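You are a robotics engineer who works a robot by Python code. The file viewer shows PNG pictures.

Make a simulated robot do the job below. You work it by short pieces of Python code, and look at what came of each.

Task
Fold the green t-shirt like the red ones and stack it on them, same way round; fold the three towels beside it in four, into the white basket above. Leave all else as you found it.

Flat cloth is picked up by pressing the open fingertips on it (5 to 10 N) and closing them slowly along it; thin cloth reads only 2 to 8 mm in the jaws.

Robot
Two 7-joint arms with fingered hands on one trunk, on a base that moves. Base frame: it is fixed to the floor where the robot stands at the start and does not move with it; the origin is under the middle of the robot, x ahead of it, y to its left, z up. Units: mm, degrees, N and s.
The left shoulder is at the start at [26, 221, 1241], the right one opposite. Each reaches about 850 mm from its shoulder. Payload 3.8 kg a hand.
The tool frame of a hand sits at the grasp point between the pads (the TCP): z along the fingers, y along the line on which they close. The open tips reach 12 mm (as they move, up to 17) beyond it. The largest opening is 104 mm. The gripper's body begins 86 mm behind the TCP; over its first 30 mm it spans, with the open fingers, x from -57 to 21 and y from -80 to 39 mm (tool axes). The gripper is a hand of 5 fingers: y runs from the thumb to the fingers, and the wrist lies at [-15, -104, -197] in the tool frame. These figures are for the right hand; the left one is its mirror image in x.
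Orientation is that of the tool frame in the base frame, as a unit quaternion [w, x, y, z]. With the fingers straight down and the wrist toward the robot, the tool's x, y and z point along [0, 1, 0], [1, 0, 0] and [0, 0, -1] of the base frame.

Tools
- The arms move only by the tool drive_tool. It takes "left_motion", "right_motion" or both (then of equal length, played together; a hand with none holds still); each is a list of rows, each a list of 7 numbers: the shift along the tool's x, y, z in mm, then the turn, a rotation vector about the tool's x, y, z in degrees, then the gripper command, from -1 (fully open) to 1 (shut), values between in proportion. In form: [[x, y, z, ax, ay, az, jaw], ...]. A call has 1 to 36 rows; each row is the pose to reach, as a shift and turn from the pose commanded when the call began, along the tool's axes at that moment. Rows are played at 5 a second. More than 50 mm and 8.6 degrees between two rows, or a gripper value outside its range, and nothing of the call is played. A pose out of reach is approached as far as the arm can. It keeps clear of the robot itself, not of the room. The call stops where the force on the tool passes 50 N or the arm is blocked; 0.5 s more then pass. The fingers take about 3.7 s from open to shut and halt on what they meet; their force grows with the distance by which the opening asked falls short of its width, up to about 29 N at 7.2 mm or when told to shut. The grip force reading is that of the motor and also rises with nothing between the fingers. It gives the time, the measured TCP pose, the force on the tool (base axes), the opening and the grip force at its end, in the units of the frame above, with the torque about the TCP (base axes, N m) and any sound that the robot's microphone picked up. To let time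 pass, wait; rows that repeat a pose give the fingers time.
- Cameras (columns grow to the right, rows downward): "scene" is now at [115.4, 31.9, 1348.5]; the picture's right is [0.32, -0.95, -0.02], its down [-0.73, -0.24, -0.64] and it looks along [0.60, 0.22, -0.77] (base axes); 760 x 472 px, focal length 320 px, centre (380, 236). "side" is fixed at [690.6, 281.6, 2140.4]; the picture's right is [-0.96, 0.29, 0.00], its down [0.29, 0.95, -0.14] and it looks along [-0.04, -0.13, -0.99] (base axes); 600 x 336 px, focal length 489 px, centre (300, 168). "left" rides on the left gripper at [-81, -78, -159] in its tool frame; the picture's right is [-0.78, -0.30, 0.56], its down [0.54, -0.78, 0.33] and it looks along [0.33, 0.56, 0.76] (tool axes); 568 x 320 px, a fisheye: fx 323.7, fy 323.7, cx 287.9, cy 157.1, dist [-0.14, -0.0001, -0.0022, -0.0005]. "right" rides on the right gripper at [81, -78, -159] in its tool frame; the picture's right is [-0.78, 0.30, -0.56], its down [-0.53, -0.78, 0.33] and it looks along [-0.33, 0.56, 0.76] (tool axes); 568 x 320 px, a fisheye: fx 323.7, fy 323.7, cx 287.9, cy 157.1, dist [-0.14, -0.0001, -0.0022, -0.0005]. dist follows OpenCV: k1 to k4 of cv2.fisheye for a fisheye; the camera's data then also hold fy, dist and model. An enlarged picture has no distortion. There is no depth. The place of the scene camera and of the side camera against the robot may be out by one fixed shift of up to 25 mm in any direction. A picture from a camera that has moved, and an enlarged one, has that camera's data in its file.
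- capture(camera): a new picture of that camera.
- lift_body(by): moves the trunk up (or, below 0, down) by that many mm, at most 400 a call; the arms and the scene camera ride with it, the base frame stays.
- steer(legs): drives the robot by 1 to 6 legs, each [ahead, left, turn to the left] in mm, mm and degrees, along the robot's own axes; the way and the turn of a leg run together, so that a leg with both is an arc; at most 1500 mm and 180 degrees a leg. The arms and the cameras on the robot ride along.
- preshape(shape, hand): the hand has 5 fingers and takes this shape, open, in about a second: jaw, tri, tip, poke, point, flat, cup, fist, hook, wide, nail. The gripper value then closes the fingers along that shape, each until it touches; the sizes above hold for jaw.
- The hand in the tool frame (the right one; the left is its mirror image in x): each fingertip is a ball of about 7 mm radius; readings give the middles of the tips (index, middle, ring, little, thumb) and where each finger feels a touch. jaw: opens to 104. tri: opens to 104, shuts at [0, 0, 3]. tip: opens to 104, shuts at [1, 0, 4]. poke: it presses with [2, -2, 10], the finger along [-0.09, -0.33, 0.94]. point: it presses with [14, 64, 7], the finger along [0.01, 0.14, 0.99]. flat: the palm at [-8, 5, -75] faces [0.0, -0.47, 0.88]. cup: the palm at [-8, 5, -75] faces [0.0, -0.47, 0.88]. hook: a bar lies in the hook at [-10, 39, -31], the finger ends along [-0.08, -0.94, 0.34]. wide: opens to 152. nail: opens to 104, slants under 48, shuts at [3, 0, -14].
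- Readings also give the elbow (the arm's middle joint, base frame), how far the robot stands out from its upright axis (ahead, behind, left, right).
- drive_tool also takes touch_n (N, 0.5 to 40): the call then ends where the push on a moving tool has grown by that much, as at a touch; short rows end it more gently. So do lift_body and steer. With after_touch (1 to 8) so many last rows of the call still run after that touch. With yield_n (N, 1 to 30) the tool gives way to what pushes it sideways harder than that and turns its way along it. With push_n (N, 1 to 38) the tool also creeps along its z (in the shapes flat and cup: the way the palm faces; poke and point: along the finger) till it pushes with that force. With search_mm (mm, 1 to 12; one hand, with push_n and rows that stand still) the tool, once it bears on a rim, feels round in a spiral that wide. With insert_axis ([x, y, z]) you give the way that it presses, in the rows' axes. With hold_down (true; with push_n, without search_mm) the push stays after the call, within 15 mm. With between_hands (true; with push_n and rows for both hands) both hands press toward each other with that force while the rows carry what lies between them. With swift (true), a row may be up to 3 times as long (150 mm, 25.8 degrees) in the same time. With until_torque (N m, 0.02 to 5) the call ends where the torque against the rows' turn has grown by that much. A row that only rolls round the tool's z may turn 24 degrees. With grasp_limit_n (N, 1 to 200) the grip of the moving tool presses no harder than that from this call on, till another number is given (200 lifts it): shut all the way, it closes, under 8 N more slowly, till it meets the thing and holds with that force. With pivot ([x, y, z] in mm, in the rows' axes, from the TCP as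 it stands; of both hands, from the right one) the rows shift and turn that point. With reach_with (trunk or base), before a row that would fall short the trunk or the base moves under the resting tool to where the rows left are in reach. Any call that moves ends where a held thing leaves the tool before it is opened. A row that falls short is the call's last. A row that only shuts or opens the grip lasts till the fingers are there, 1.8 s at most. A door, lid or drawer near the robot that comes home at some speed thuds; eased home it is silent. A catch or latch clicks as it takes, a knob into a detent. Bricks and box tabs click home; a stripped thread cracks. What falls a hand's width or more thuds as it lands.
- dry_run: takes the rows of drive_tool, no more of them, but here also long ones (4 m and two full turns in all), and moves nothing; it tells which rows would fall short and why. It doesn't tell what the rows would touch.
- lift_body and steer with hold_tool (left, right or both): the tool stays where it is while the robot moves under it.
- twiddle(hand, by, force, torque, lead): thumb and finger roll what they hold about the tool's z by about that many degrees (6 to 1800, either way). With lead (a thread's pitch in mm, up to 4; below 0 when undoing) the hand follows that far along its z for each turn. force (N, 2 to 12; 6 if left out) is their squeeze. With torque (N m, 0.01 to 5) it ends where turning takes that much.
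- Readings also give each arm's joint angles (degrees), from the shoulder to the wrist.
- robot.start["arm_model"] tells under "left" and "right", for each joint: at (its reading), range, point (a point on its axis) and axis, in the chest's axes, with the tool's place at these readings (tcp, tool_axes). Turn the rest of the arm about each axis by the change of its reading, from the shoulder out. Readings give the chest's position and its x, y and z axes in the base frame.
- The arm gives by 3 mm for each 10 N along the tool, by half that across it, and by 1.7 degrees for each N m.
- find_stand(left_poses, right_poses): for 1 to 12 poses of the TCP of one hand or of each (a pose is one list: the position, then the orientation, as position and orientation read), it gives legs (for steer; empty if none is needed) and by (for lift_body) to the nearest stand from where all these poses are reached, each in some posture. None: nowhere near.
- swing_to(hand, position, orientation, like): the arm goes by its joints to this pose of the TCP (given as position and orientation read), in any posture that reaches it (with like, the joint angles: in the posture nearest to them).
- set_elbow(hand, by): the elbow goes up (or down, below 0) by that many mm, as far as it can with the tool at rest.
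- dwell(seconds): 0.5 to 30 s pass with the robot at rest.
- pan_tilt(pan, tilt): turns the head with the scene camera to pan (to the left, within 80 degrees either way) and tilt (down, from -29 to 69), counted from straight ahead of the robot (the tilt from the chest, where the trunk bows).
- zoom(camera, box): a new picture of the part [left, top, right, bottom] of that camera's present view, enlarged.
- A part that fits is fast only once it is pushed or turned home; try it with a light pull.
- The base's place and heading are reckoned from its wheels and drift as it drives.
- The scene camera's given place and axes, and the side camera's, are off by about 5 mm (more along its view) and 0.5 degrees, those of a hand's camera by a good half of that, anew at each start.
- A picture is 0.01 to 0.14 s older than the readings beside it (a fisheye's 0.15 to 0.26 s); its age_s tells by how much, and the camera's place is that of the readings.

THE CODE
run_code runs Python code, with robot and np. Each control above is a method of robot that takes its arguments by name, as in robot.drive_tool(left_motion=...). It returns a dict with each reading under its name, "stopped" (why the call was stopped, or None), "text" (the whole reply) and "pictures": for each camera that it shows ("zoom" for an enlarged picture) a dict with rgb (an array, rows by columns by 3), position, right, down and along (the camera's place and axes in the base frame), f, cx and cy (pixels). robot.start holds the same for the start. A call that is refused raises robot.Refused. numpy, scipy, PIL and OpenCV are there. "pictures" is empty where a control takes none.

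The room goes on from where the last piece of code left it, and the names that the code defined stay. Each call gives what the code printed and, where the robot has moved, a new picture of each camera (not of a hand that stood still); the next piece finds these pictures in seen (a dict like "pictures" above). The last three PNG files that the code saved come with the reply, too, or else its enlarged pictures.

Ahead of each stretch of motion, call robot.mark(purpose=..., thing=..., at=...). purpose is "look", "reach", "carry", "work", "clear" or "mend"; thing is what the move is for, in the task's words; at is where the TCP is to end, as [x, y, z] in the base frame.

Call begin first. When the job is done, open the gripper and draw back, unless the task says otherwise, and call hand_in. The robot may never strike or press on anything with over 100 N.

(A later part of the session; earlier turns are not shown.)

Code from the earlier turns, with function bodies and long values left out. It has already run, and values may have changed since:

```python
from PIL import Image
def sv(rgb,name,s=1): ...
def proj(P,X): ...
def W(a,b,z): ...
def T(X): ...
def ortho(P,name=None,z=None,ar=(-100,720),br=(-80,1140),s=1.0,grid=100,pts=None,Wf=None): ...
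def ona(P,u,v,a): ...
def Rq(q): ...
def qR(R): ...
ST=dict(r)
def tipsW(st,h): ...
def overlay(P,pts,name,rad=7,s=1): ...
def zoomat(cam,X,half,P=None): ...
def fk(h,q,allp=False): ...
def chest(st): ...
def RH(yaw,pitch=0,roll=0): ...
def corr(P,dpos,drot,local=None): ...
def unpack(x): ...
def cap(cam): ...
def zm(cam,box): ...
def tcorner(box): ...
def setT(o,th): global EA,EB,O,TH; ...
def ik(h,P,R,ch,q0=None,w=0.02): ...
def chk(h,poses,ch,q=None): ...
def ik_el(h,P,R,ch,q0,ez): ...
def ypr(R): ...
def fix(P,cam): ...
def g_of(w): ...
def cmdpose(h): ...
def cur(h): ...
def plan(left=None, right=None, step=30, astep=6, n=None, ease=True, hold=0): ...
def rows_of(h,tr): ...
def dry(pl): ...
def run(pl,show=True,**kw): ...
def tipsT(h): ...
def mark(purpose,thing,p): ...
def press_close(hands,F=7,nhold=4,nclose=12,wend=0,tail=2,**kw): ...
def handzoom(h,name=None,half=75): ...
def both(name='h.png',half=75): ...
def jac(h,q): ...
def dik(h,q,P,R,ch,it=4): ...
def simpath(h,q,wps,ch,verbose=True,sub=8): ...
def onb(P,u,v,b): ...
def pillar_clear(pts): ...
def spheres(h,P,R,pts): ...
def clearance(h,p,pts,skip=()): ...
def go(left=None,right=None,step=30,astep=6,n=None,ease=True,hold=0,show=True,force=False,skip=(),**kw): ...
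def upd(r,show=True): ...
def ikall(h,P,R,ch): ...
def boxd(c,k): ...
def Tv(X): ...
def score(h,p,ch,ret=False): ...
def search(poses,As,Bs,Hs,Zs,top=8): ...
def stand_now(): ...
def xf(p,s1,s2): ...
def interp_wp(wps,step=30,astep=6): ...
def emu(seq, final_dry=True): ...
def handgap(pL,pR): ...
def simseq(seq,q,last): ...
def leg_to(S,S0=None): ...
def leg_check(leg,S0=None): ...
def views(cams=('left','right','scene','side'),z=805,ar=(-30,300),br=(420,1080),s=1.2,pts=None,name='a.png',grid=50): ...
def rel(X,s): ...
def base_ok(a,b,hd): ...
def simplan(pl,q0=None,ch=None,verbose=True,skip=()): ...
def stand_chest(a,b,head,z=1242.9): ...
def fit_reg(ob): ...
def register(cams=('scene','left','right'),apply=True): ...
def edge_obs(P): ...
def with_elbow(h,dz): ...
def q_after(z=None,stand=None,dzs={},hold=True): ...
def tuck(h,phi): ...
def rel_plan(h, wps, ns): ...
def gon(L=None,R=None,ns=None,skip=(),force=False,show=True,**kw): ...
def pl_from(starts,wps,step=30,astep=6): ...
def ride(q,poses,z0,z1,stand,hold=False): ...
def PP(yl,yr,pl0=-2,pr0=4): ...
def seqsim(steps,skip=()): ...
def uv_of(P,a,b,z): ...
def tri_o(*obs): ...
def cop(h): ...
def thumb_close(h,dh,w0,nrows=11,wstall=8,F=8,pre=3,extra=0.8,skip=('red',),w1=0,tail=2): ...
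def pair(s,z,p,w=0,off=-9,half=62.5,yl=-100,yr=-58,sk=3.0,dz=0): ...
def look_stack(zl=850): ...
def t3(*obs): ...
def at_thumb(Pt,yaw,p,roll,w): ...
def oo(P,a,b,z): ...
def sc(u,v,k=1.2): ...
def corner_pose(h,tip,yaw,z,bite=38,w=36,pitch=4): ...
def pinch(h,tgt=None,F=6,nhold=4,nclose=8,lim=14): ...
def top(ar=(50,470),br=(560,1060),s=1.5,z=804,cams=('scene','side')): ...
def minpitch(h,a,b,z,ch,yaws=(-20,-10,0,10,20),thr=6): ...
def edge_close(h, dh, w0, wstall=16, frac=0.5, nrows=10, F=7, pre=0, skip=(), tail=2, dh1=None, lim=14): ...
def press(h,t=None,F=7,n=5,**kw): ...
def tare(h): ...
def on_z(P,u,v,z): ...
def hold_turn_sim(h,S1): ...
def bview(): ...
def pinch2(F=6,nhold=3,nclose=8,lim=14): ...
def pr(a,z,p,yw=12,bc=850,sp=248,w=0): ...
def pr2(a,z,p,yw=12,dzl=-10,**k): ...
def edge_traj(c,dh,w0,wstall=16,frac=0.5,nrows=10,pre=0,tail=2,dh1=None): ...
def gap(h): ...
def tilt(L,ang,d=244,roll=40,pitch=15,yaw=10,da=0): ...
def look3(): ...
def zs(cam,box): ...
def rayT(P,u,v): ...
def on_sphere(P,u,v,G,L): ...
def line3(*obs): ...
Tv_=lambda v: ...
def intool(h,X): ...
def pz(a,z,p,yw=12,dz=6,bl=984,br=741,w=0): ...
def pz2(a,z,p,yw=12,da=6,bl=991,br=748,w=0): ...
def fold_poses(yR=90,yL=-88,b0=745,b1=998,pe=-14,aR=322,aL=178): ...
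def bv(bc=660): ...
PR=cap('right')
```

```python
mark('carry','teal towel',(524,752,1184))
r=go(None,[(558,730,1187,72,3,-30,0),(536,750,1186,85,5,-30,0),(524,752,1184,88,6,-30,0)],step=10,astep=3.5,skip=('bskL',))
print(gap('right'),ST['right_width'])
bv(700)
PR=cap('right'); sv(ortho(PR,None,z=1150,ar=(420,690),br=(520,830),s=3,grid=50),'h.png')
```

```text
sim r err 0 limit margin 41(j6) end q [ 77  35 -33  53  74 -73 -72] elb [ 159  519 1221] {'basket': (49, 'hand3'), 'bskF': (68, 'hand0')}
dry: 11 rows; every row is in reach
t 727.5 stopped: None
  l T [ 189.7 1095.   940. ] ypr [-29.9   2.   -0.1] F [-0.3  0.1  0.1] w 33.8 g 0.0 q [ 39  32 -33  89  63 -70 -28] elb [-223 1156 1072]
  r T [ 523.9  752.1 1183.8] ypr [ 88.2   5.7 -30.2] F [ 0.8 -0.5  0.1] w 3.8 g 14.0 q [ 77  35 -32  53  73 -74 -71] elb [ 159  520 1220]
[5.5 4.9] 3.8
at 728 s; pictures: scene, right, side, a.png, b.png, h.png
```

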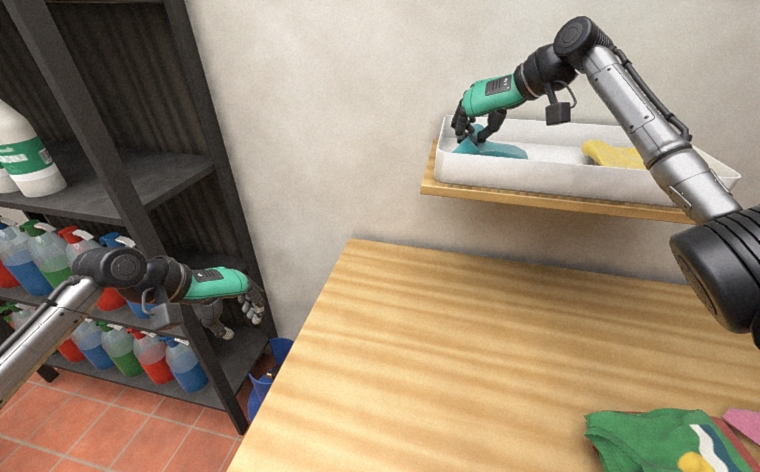

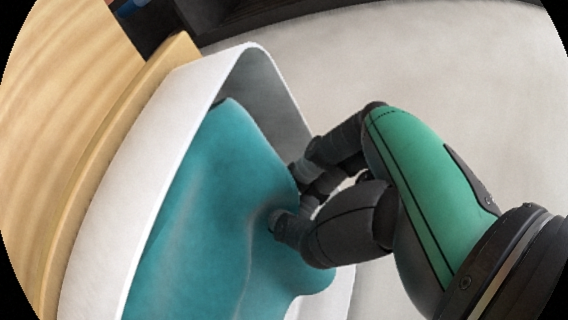

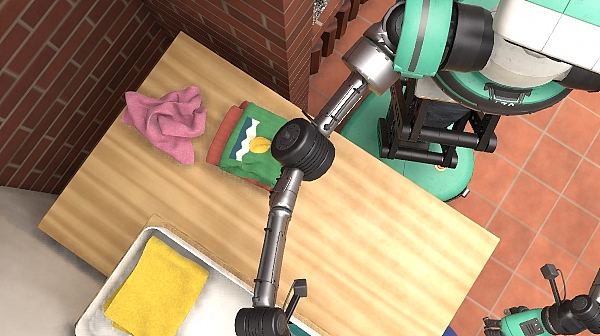

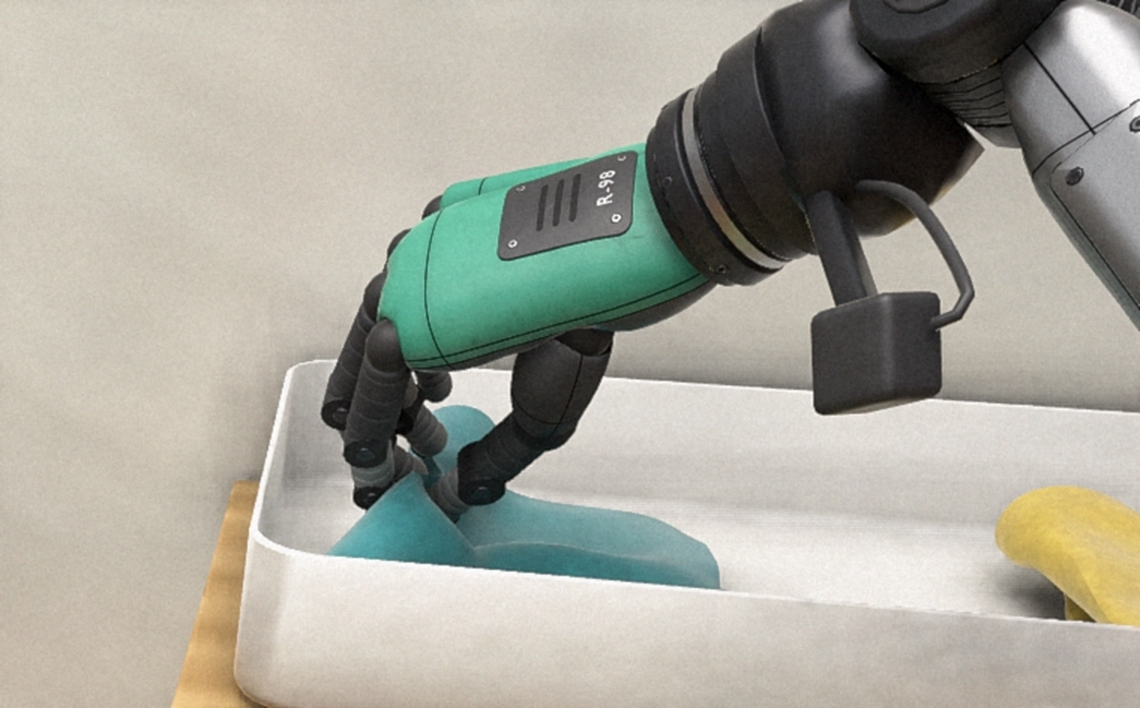

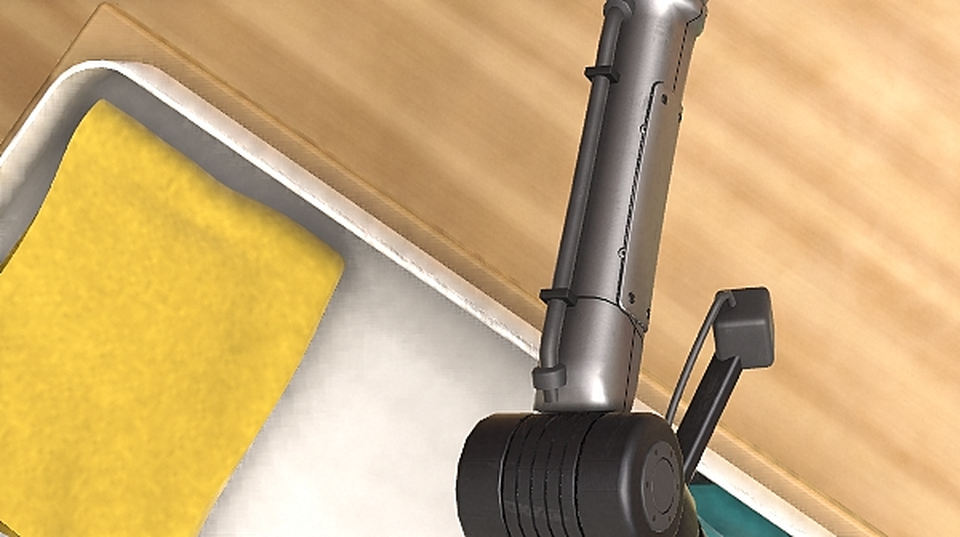

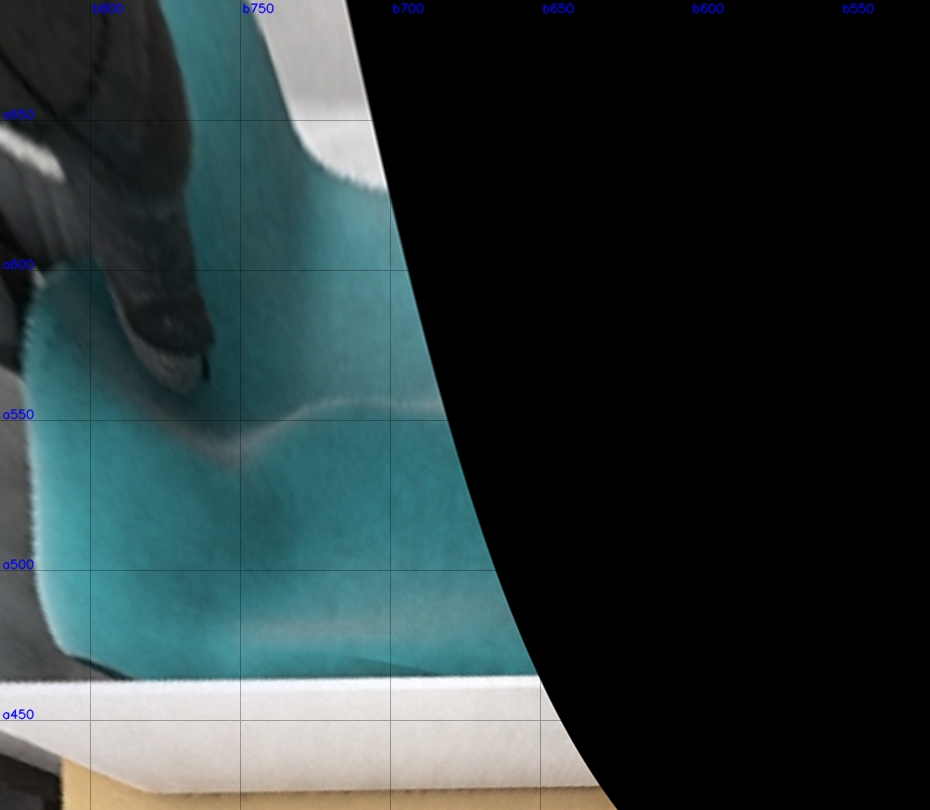

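```python
mark('clear','teal towel',(540,735,1262))
r=gon(None,[(529,754,1172,88,6,-29,0),(529,750,1172,88,6,-29,14),(529,747,1173,88,6,-29,24),(529,750,1200,86,6,-28,26),(540,740,1262,62,6,-20,28)],[3,3,2,2,5],skip=('bskL',))
bv(700)
PR=cap('right'); sv(np.hstack([ortho(PR,None,z=1150,ar=(420,690),br=(560,830),s=3,grid=50),np.array(Image.fromarray(PR['rgb'][:, 50:370]).resize((810,810)))]),'h.png')
```

```text
sim r err 0 limit margin 37(j4) end q [ 93  29 -38  40  59 -76 -44] elb [ 163  554 1290] {'shelf': (65, 'hand0'), 'basket': (48, 'hand3')}
dry: 15 rows; every row is in reach
t 731.1 stopped: None
  l T [ 189.6 1095.1  940. ] ypr [-29.9   2.   -0.1] F [-0.1  0.1  0.1] w 33.8 g 0.0 q [ 39  32 -33  89  63 -70 -28] elb [-223 1156 1072]
  r T [ 539.7  739.9 1261.9] ypr [ 61.7   6.2 -19.9] F [ 0.  -0.1  0.3] w 27.0 g 0.1 q [ 93  29 -37  40  58 -77 -44] elb [ 163  555 1288]
at 731 s; pictures: scene, right, side, a.png, b.png, h.png
```

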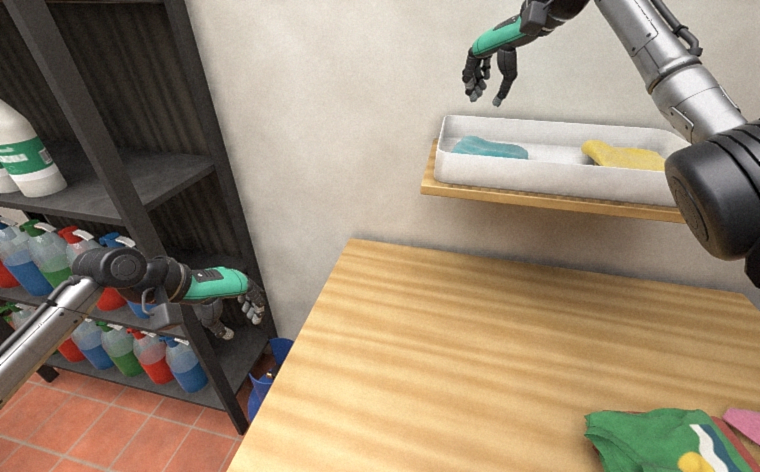

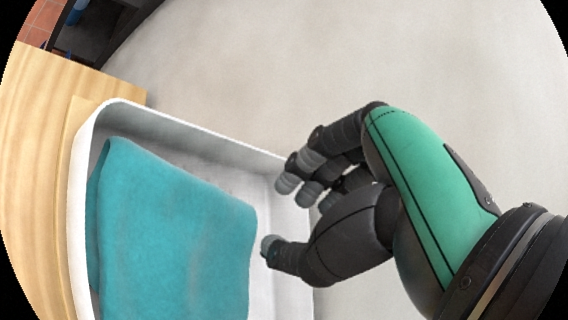

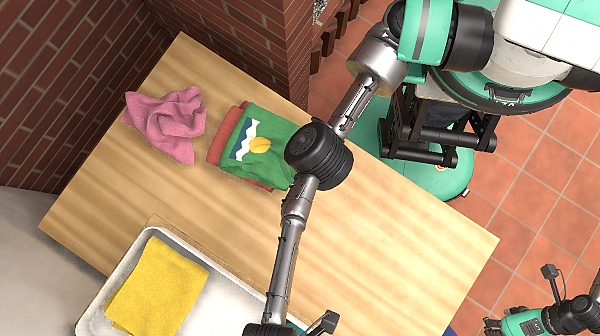

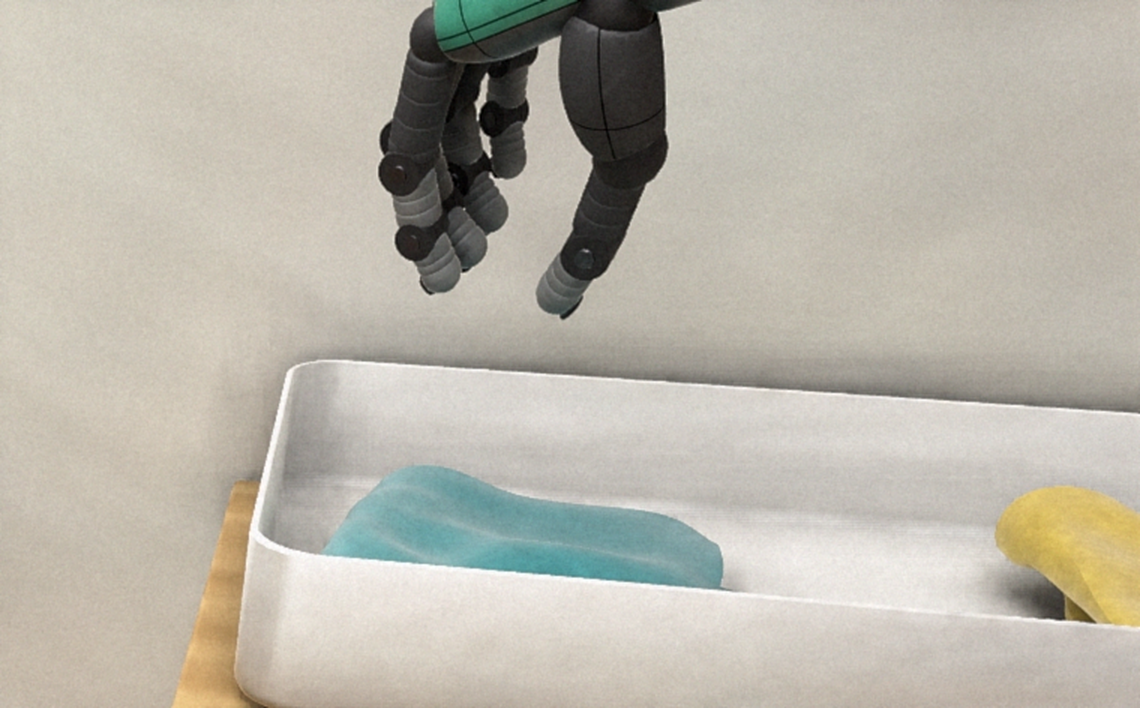

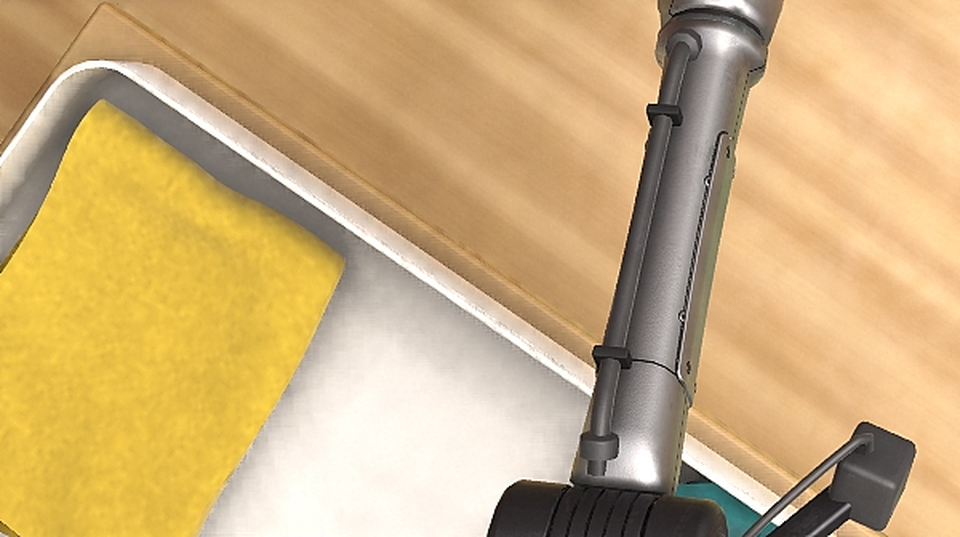

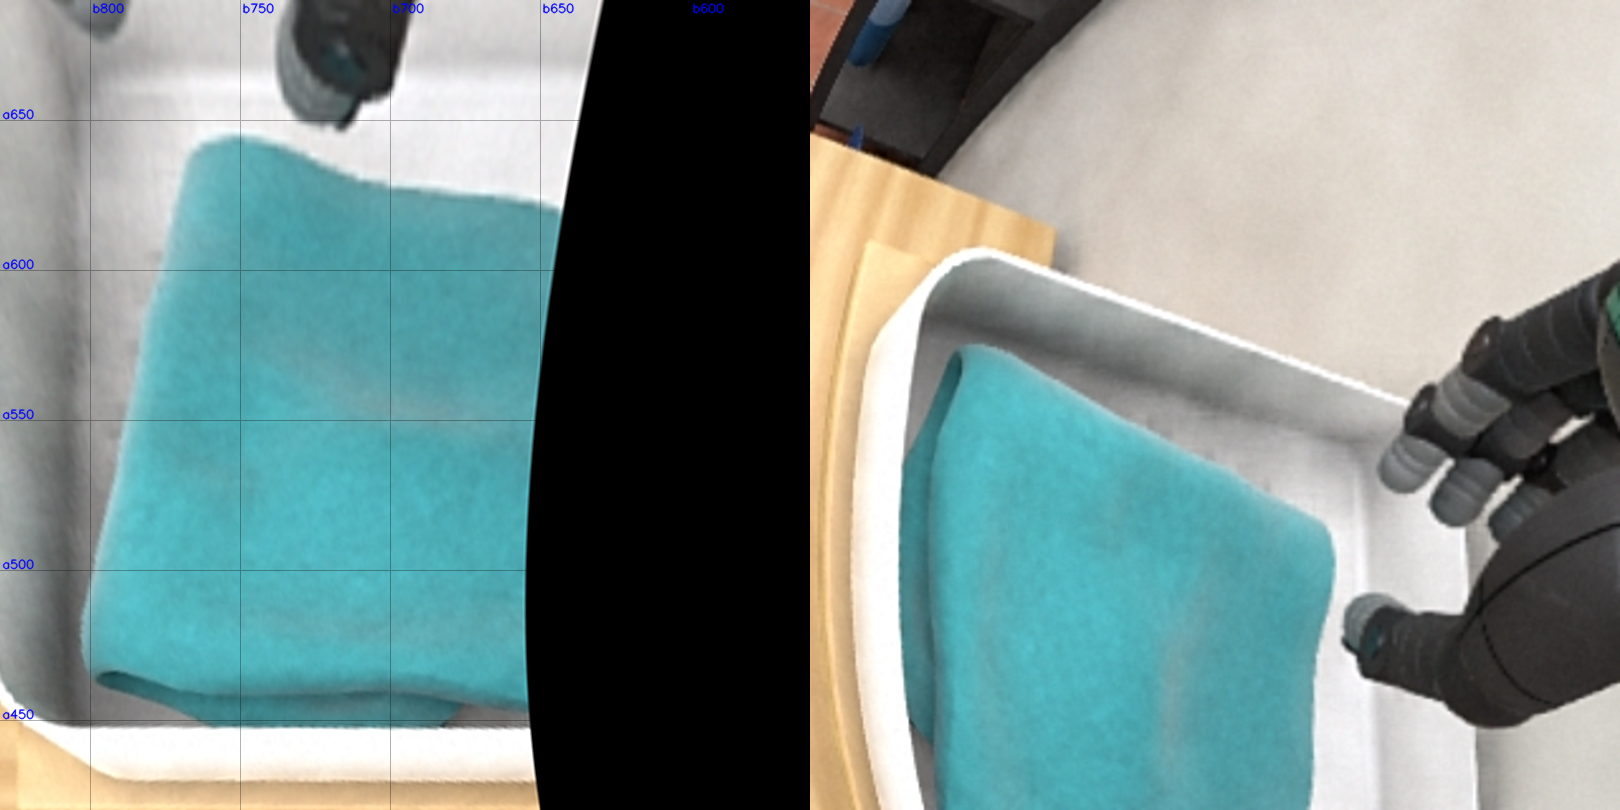

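```python
mark('clear','teal towel',(560,600,1275))
r=go(None,[(552,670,1272,42,10,-10,30),(560,590,1275,14,18,0,32)],step=24)
bv(660)
PR=cap('right'); sv(np.hstack([ortho(PR,None,z=1150,ar=(420,690),br=(560,830),s=3,grid=50),np.array(Image.fromarray(PR['rgb'][:, 30:350]).resize((810,810)))]),'h.png')
```

```text
sim r err 0 limit margin 37(j4) end q [ 81  48 -32  61  47 -72   7] elb [ 147  456 1247] {}
dry: 11 rows; every row is in reach
t 733.8 stopped: None
  l T [ 189.7 1095.1  940. ] ypr [-29.9   2.   -0.1] F [-0.1 -0.2  0. ] w 33.8 g 0.0 q [ 39  32 -33  89  63 -70 -28] elb [-223 1156 1072]
  r T [ 560.8  589.7 1275.4] ypr [14.2 17.8 -0.2] F [ 0.8 -0.6  0. ] w 31.3 g 0.0 q [ 82  48 -34  61  48 -72   7] elb [ 147  454 1250]
at 734 s; pictures: scene, right, side, a.png, b.png, h.png
```

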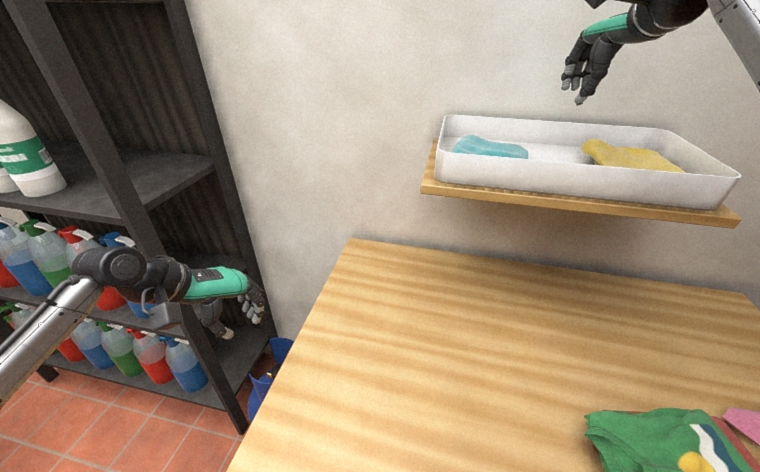

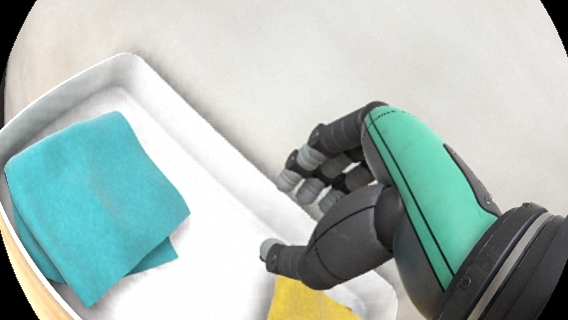

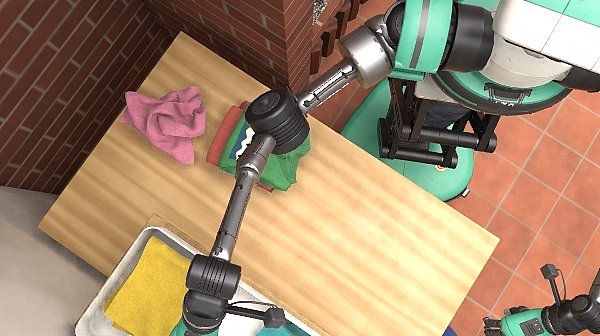

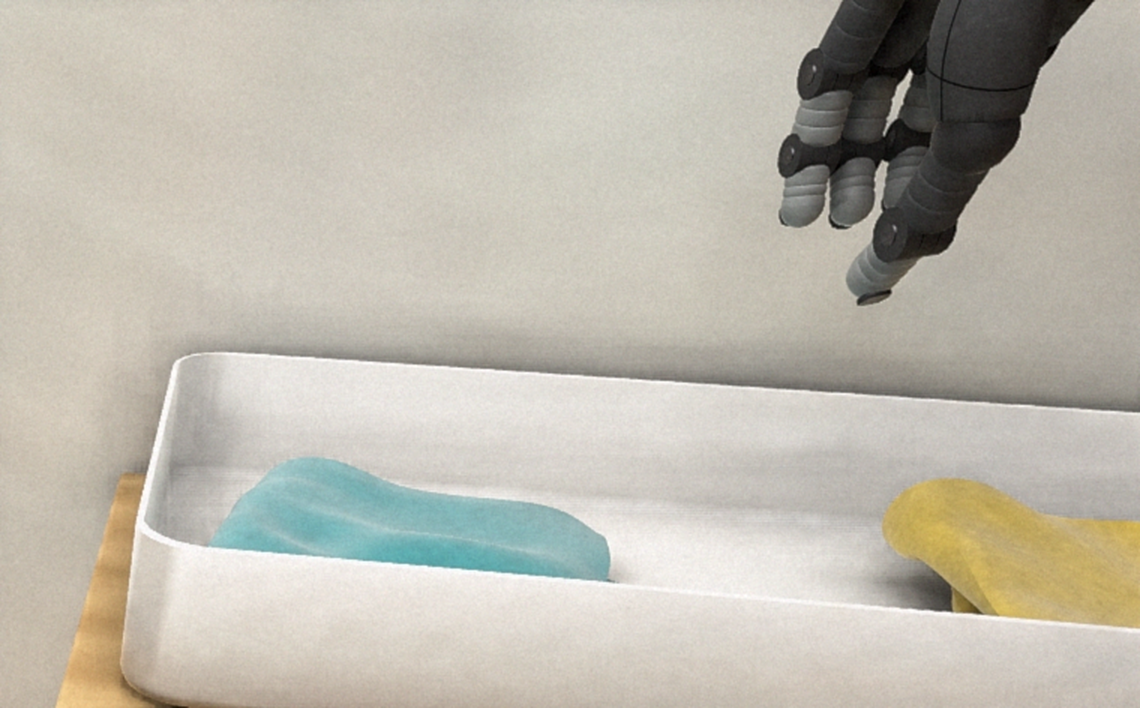

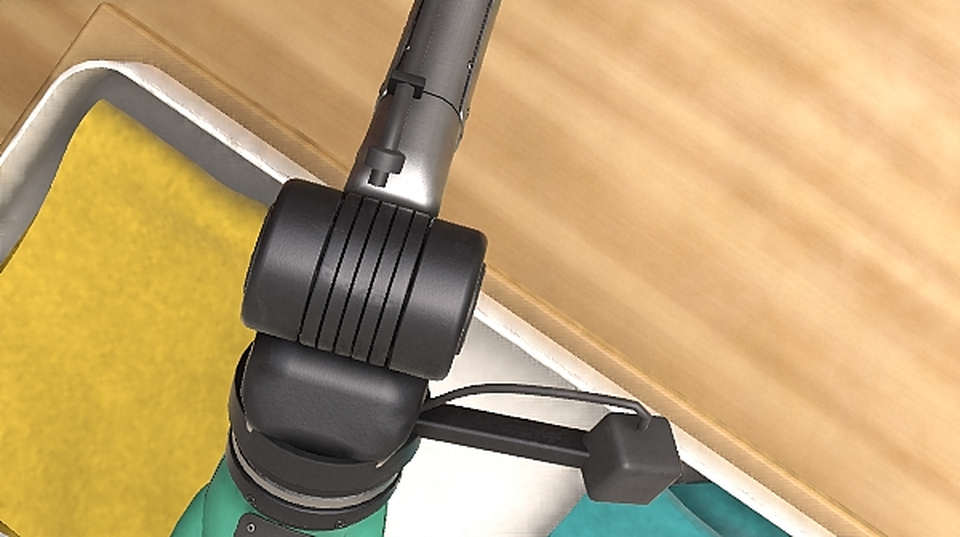

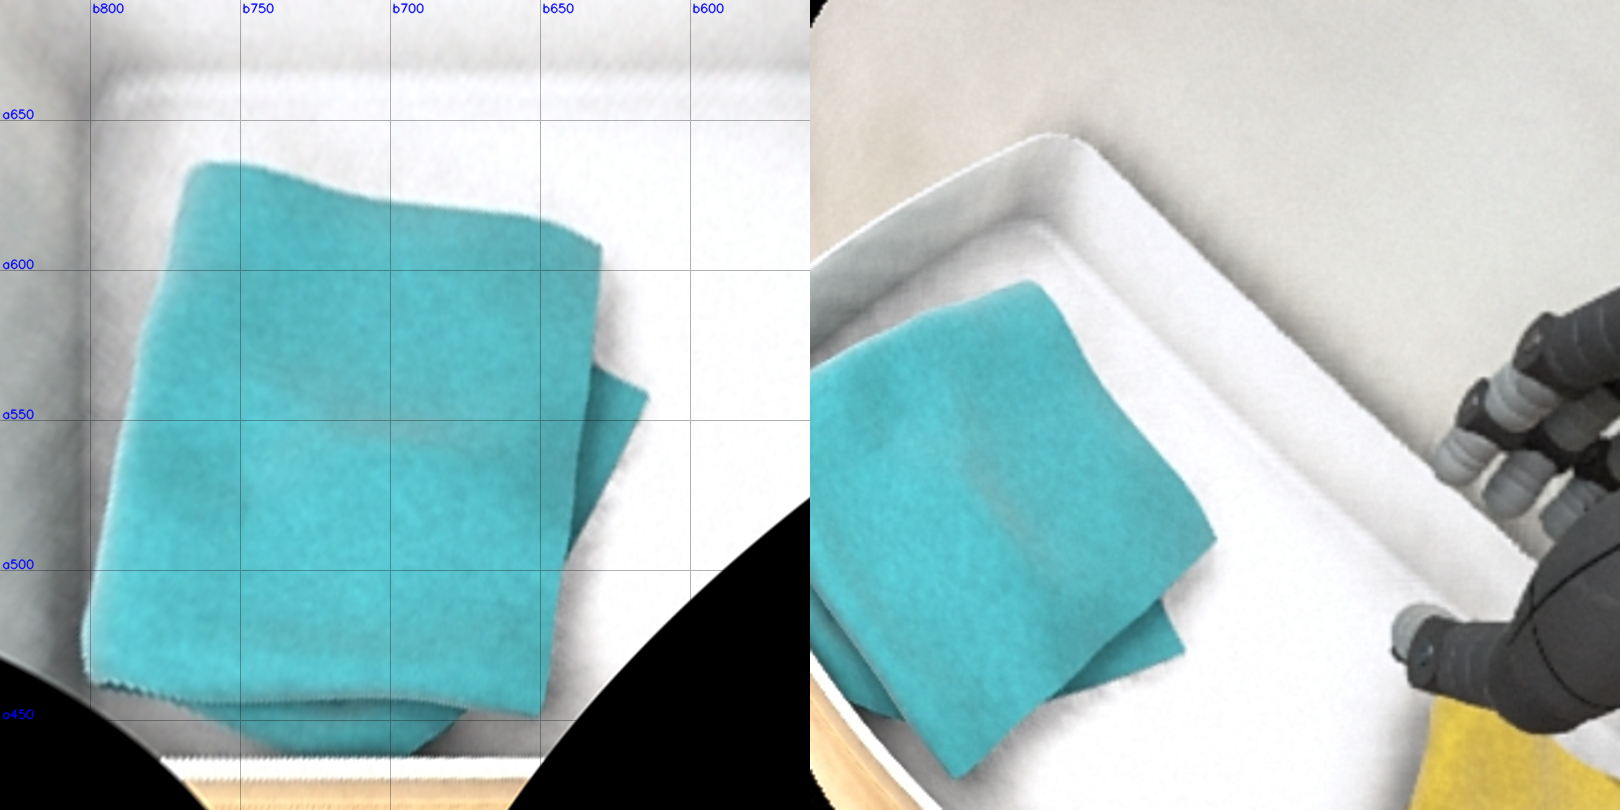

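```python
Z1=zs('right',[0,90,220,320]); sv(Z1['rgb'],'h.png',2)
sv(zs('side',[240,300,320,336])['rgb'],'b.png',1.6)
print(T(Z1['position']))
```

```text
[ 419.7  639.4 1403.1]
at 734 s; pictures: h.png, b.png
```

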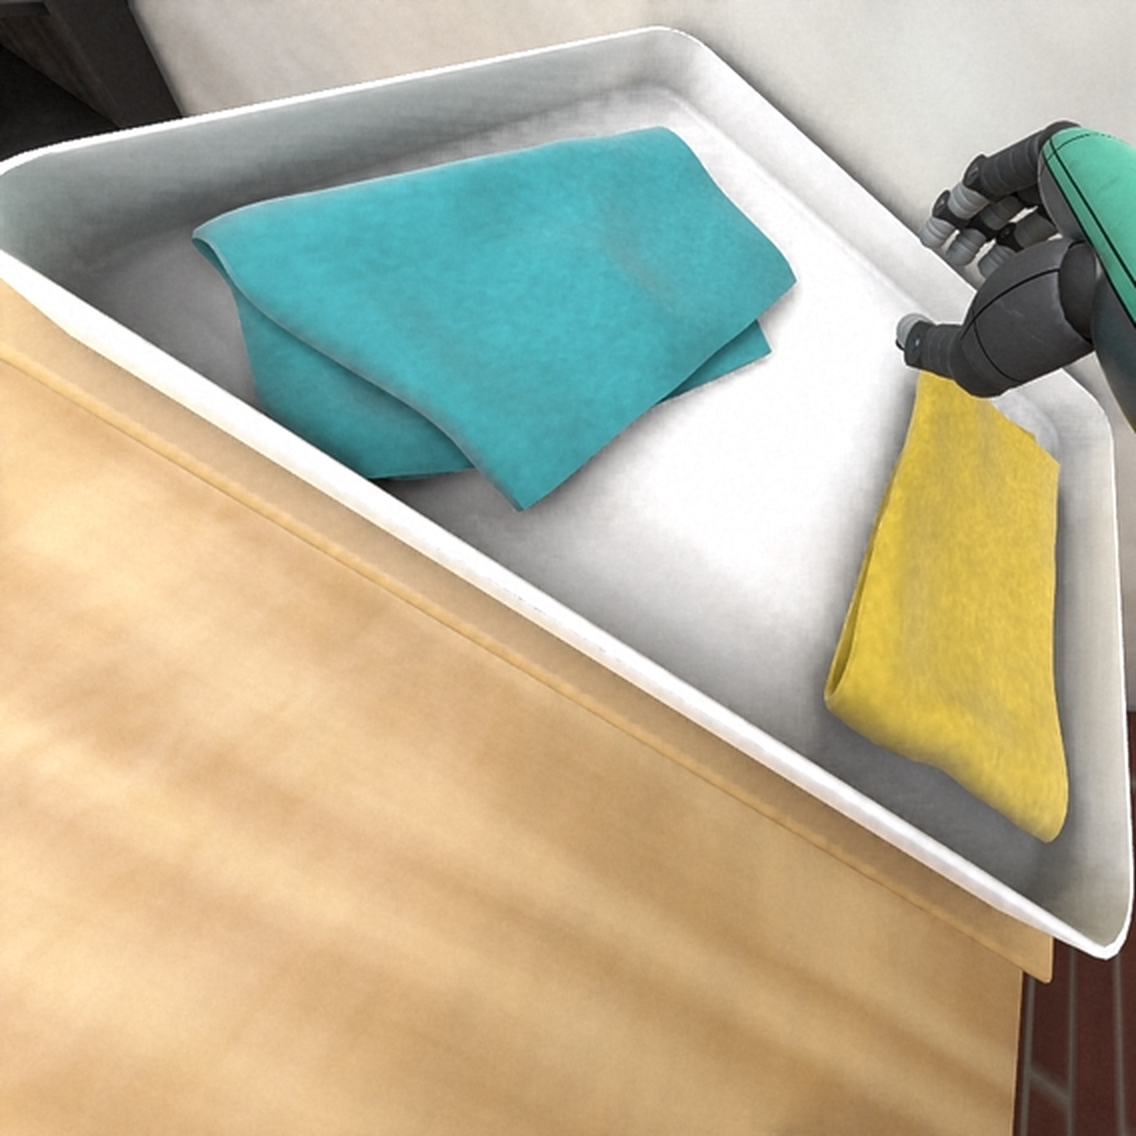

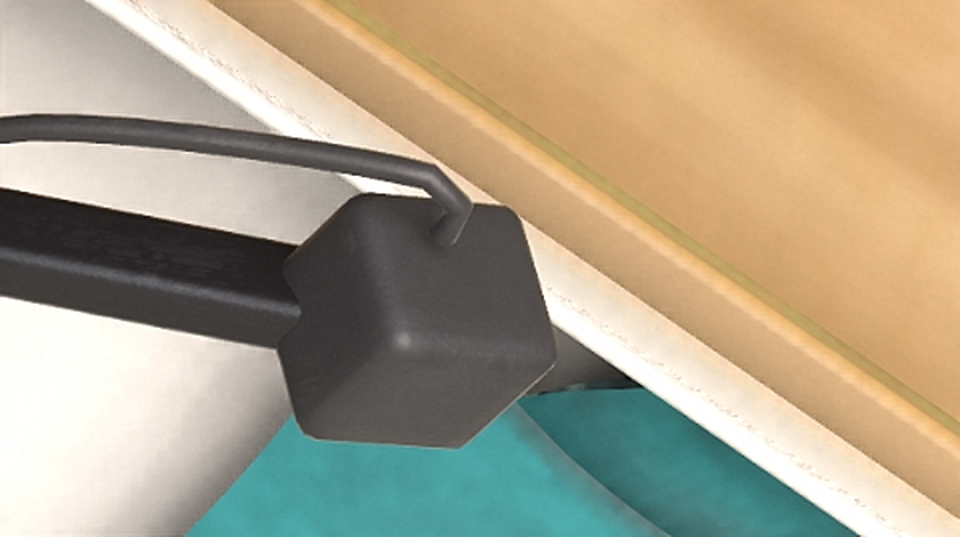

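```python
mark('mend','teal towel',(520,720,1162))
r=go(None,[(535,680,1235,2,6,0,52),(520,720,1178,-3,2,0,58)],step=22,show=False); tare('right')
M0=np.array([549,784.]); M1=np.array([535,779.]); C0=np.array([520,720.])
def turn_pose(f,z):
    th=np.radians(33*f); Rm=np.array([[np.cos(th),-np.sin(th)],[np.sin(th),np.cos(th)]])
    Mf=M0+(M1-M0)*f+np.array([8,-4])*np.sin(np.pi*f)
    return np.r_[Mf+Rm@(C0-M0),z,-3+33*f,2,0,58]
tr=np.array([turn_pose(0,z) for z in (1172,1168,1167,1167,1167,1167)]+[turn_pose(f,1167) for f in np.linspace(0,0.5,7)[1:]])
ok,_=simplan({'right':tr}); assert ok; assert dry({'right':tr})
r=run({'right':tr},push_n=4)
print(tipsT('right').round(),cop('right'))
def tview(z=1150):
    PR=cap('right'); sv(np.hstack([ortho(PR,None,z=z,ar=(420,690),br=(560,830),s=3,grid=50),np.array(Image.fromarray(PR['rgb'][:, 30:350]).resize((810,810)))]),'h.png')
    P=cap('scene'); u,v=proj(P,W(550,690,1190)); sv(zs('scene',[u-80,v-55,u+80,v+45])['rgb'],'a.png',1.4)
    sv(zs('side',[200,280,340,336])['rgb'],'b.png',1.5)
tview()
```

```text
sim r err 0 limit margin 28(j6) end q [ 82  32 -45  58  33 -87  37] elb [ 163  538 1235] {'shelf': (69, 'hand0'), 'basket': (37, 'hand3')}
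dry: 10 rows; every row is in reach
sim r err 0 limit margin 28(j6) end q [ 82  34 -42  51  43 -78  16] elb [ 162  531 1237] {'shelf': (58, 'hand0'), 'basket': (28, 'hand3'), 'bskF': (62, 'hand0')}
dry: 12 rows; every row is in reach
t 739.2 stopped: None
  l T [ 189.4 1095.2  940. ] ypr [-29.9   2.   -0.1] F [-0.3  0.3 -0.1] w 33.8 g 0.0 q [ 39  32 -33  89  63 -70 -28] elb [-223 1156 1072]
  r T [ 540.7  708.5 1160.8] ypr [13.3  1.9  0.1] F [-0.7 -0.1  2.7] w 39.7 g 1.0 q [ 81  34 -42  52  42 -77  16] elb [ 163  531 1234]
[[ 564.  721. 1158.]
 [ 567.  703. 1159.]
 [ 568.  687. 1162.]
 [ 574.  672. 1174.]
 [ 515.  703. 1158.]] (array([ 0.8, -1.1, -2.6]), np.float64(-9.5), np.float64(27.6))
at 739 s; pictures: scene, right, side, h.png, a.png, b.png
```

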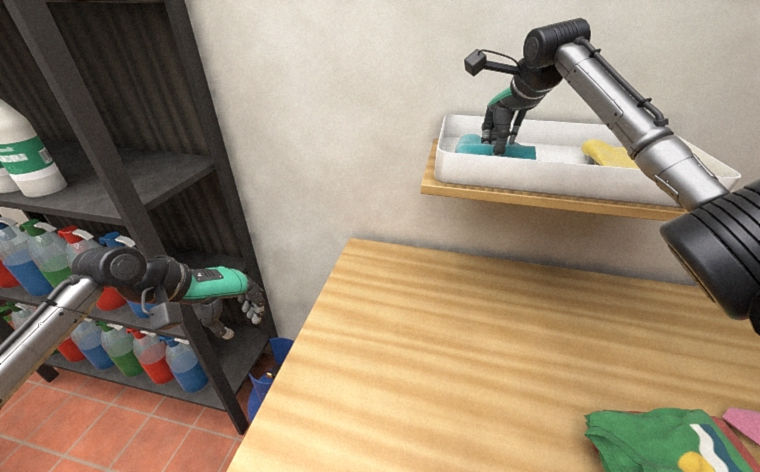

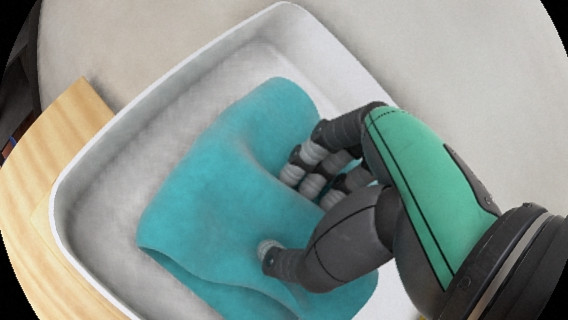

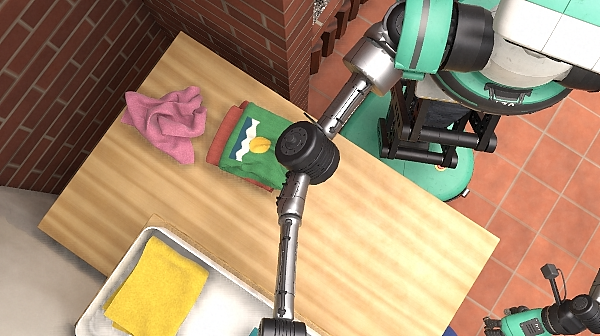

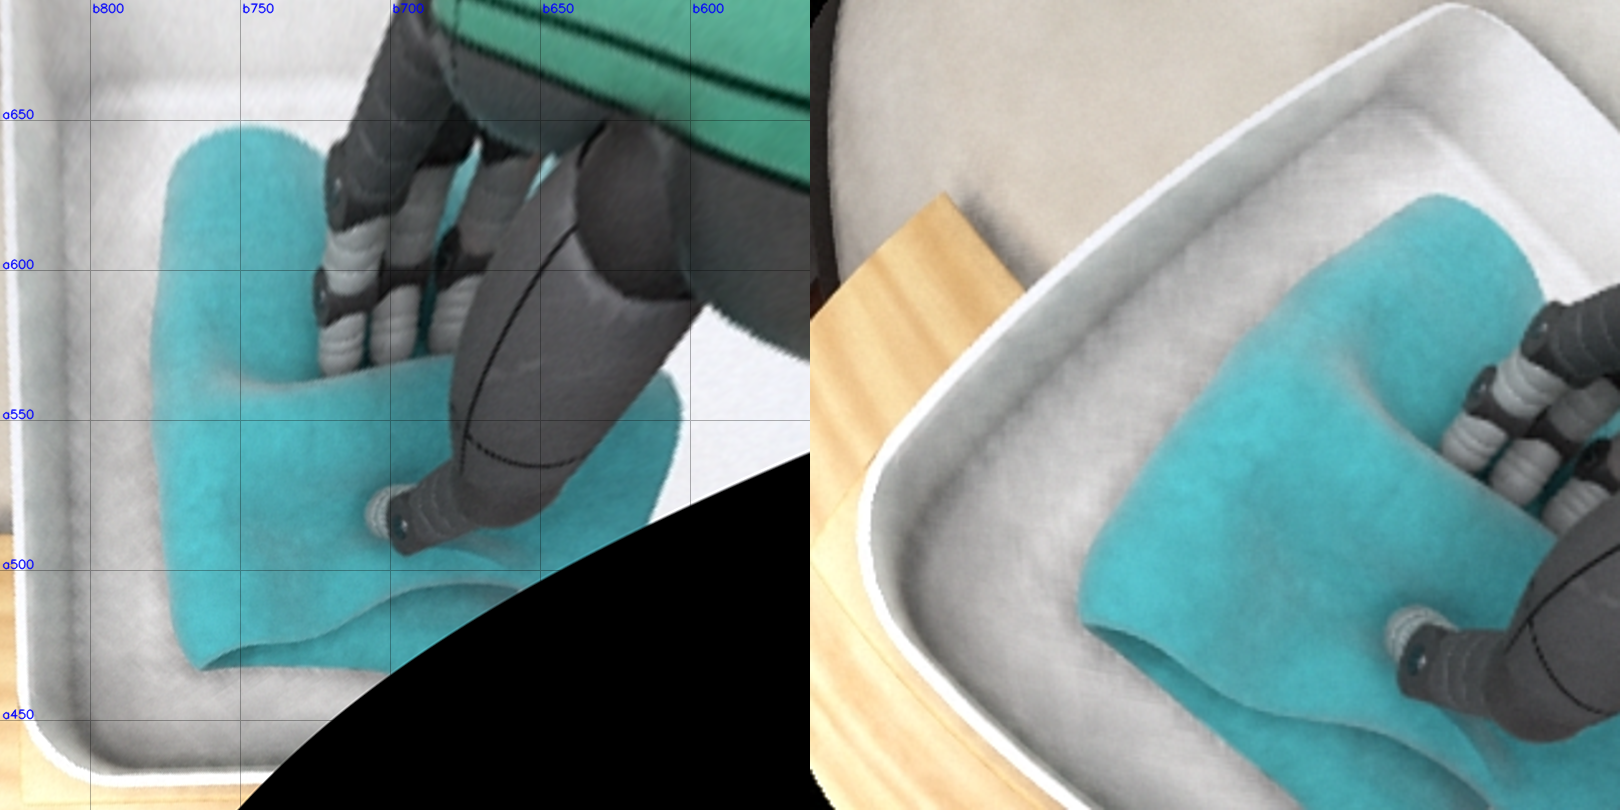

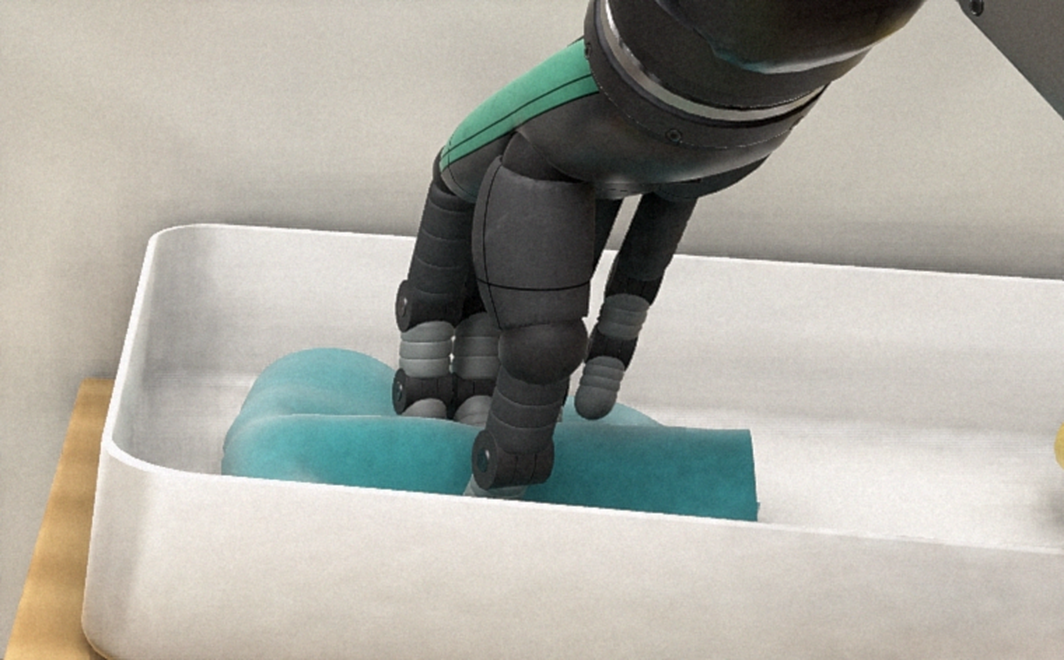

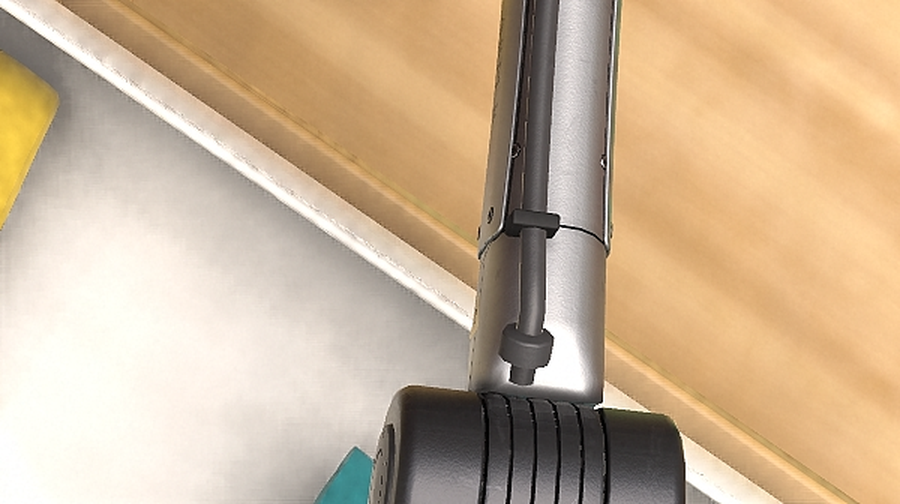

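```python
mark('mend','teal towel',(545,610,1250))
r=gon(None,[(536,708,1163,13,2,0,52),(536,706,1190,13,4,0,52),(545,660,1235,16,10,0,44),(555,600,1255,16,16,0,36)],[3,2,3,3])
tview()
```

```text
sim r err 0 limit margin 35(j6) end q [ 80  48 -34  62  49 -72   6] elb [ 146  454 1241] {'shelf': (51, 'hand0'), 'basket': (36, 'hand3'), 'bskF': (61, 'hand0')}
dry: 11 rows; every row is in reach
t 741.9 stopped: None
  l T [ 189.6 1094.8  940.1] ypr [-29.9   2.   -0.1] F [-0.1  0.1  0. ] w 33.8 g 0.0 q [ 39  32 -33  89  63 -70 -28] elb [-223 1156 1072]
  r T [ 554.   599.3 1254.3] ypr [15.9 16.2 -0.3] F [ 0.3 -0.7  0.3] w 36.2 g 0.0 q [ 79  48 -32  63  48 -73   7] elb [ 145  454 1238]
at 742 s; pictures: scene, right, side, h.png, a.png, b.png
```

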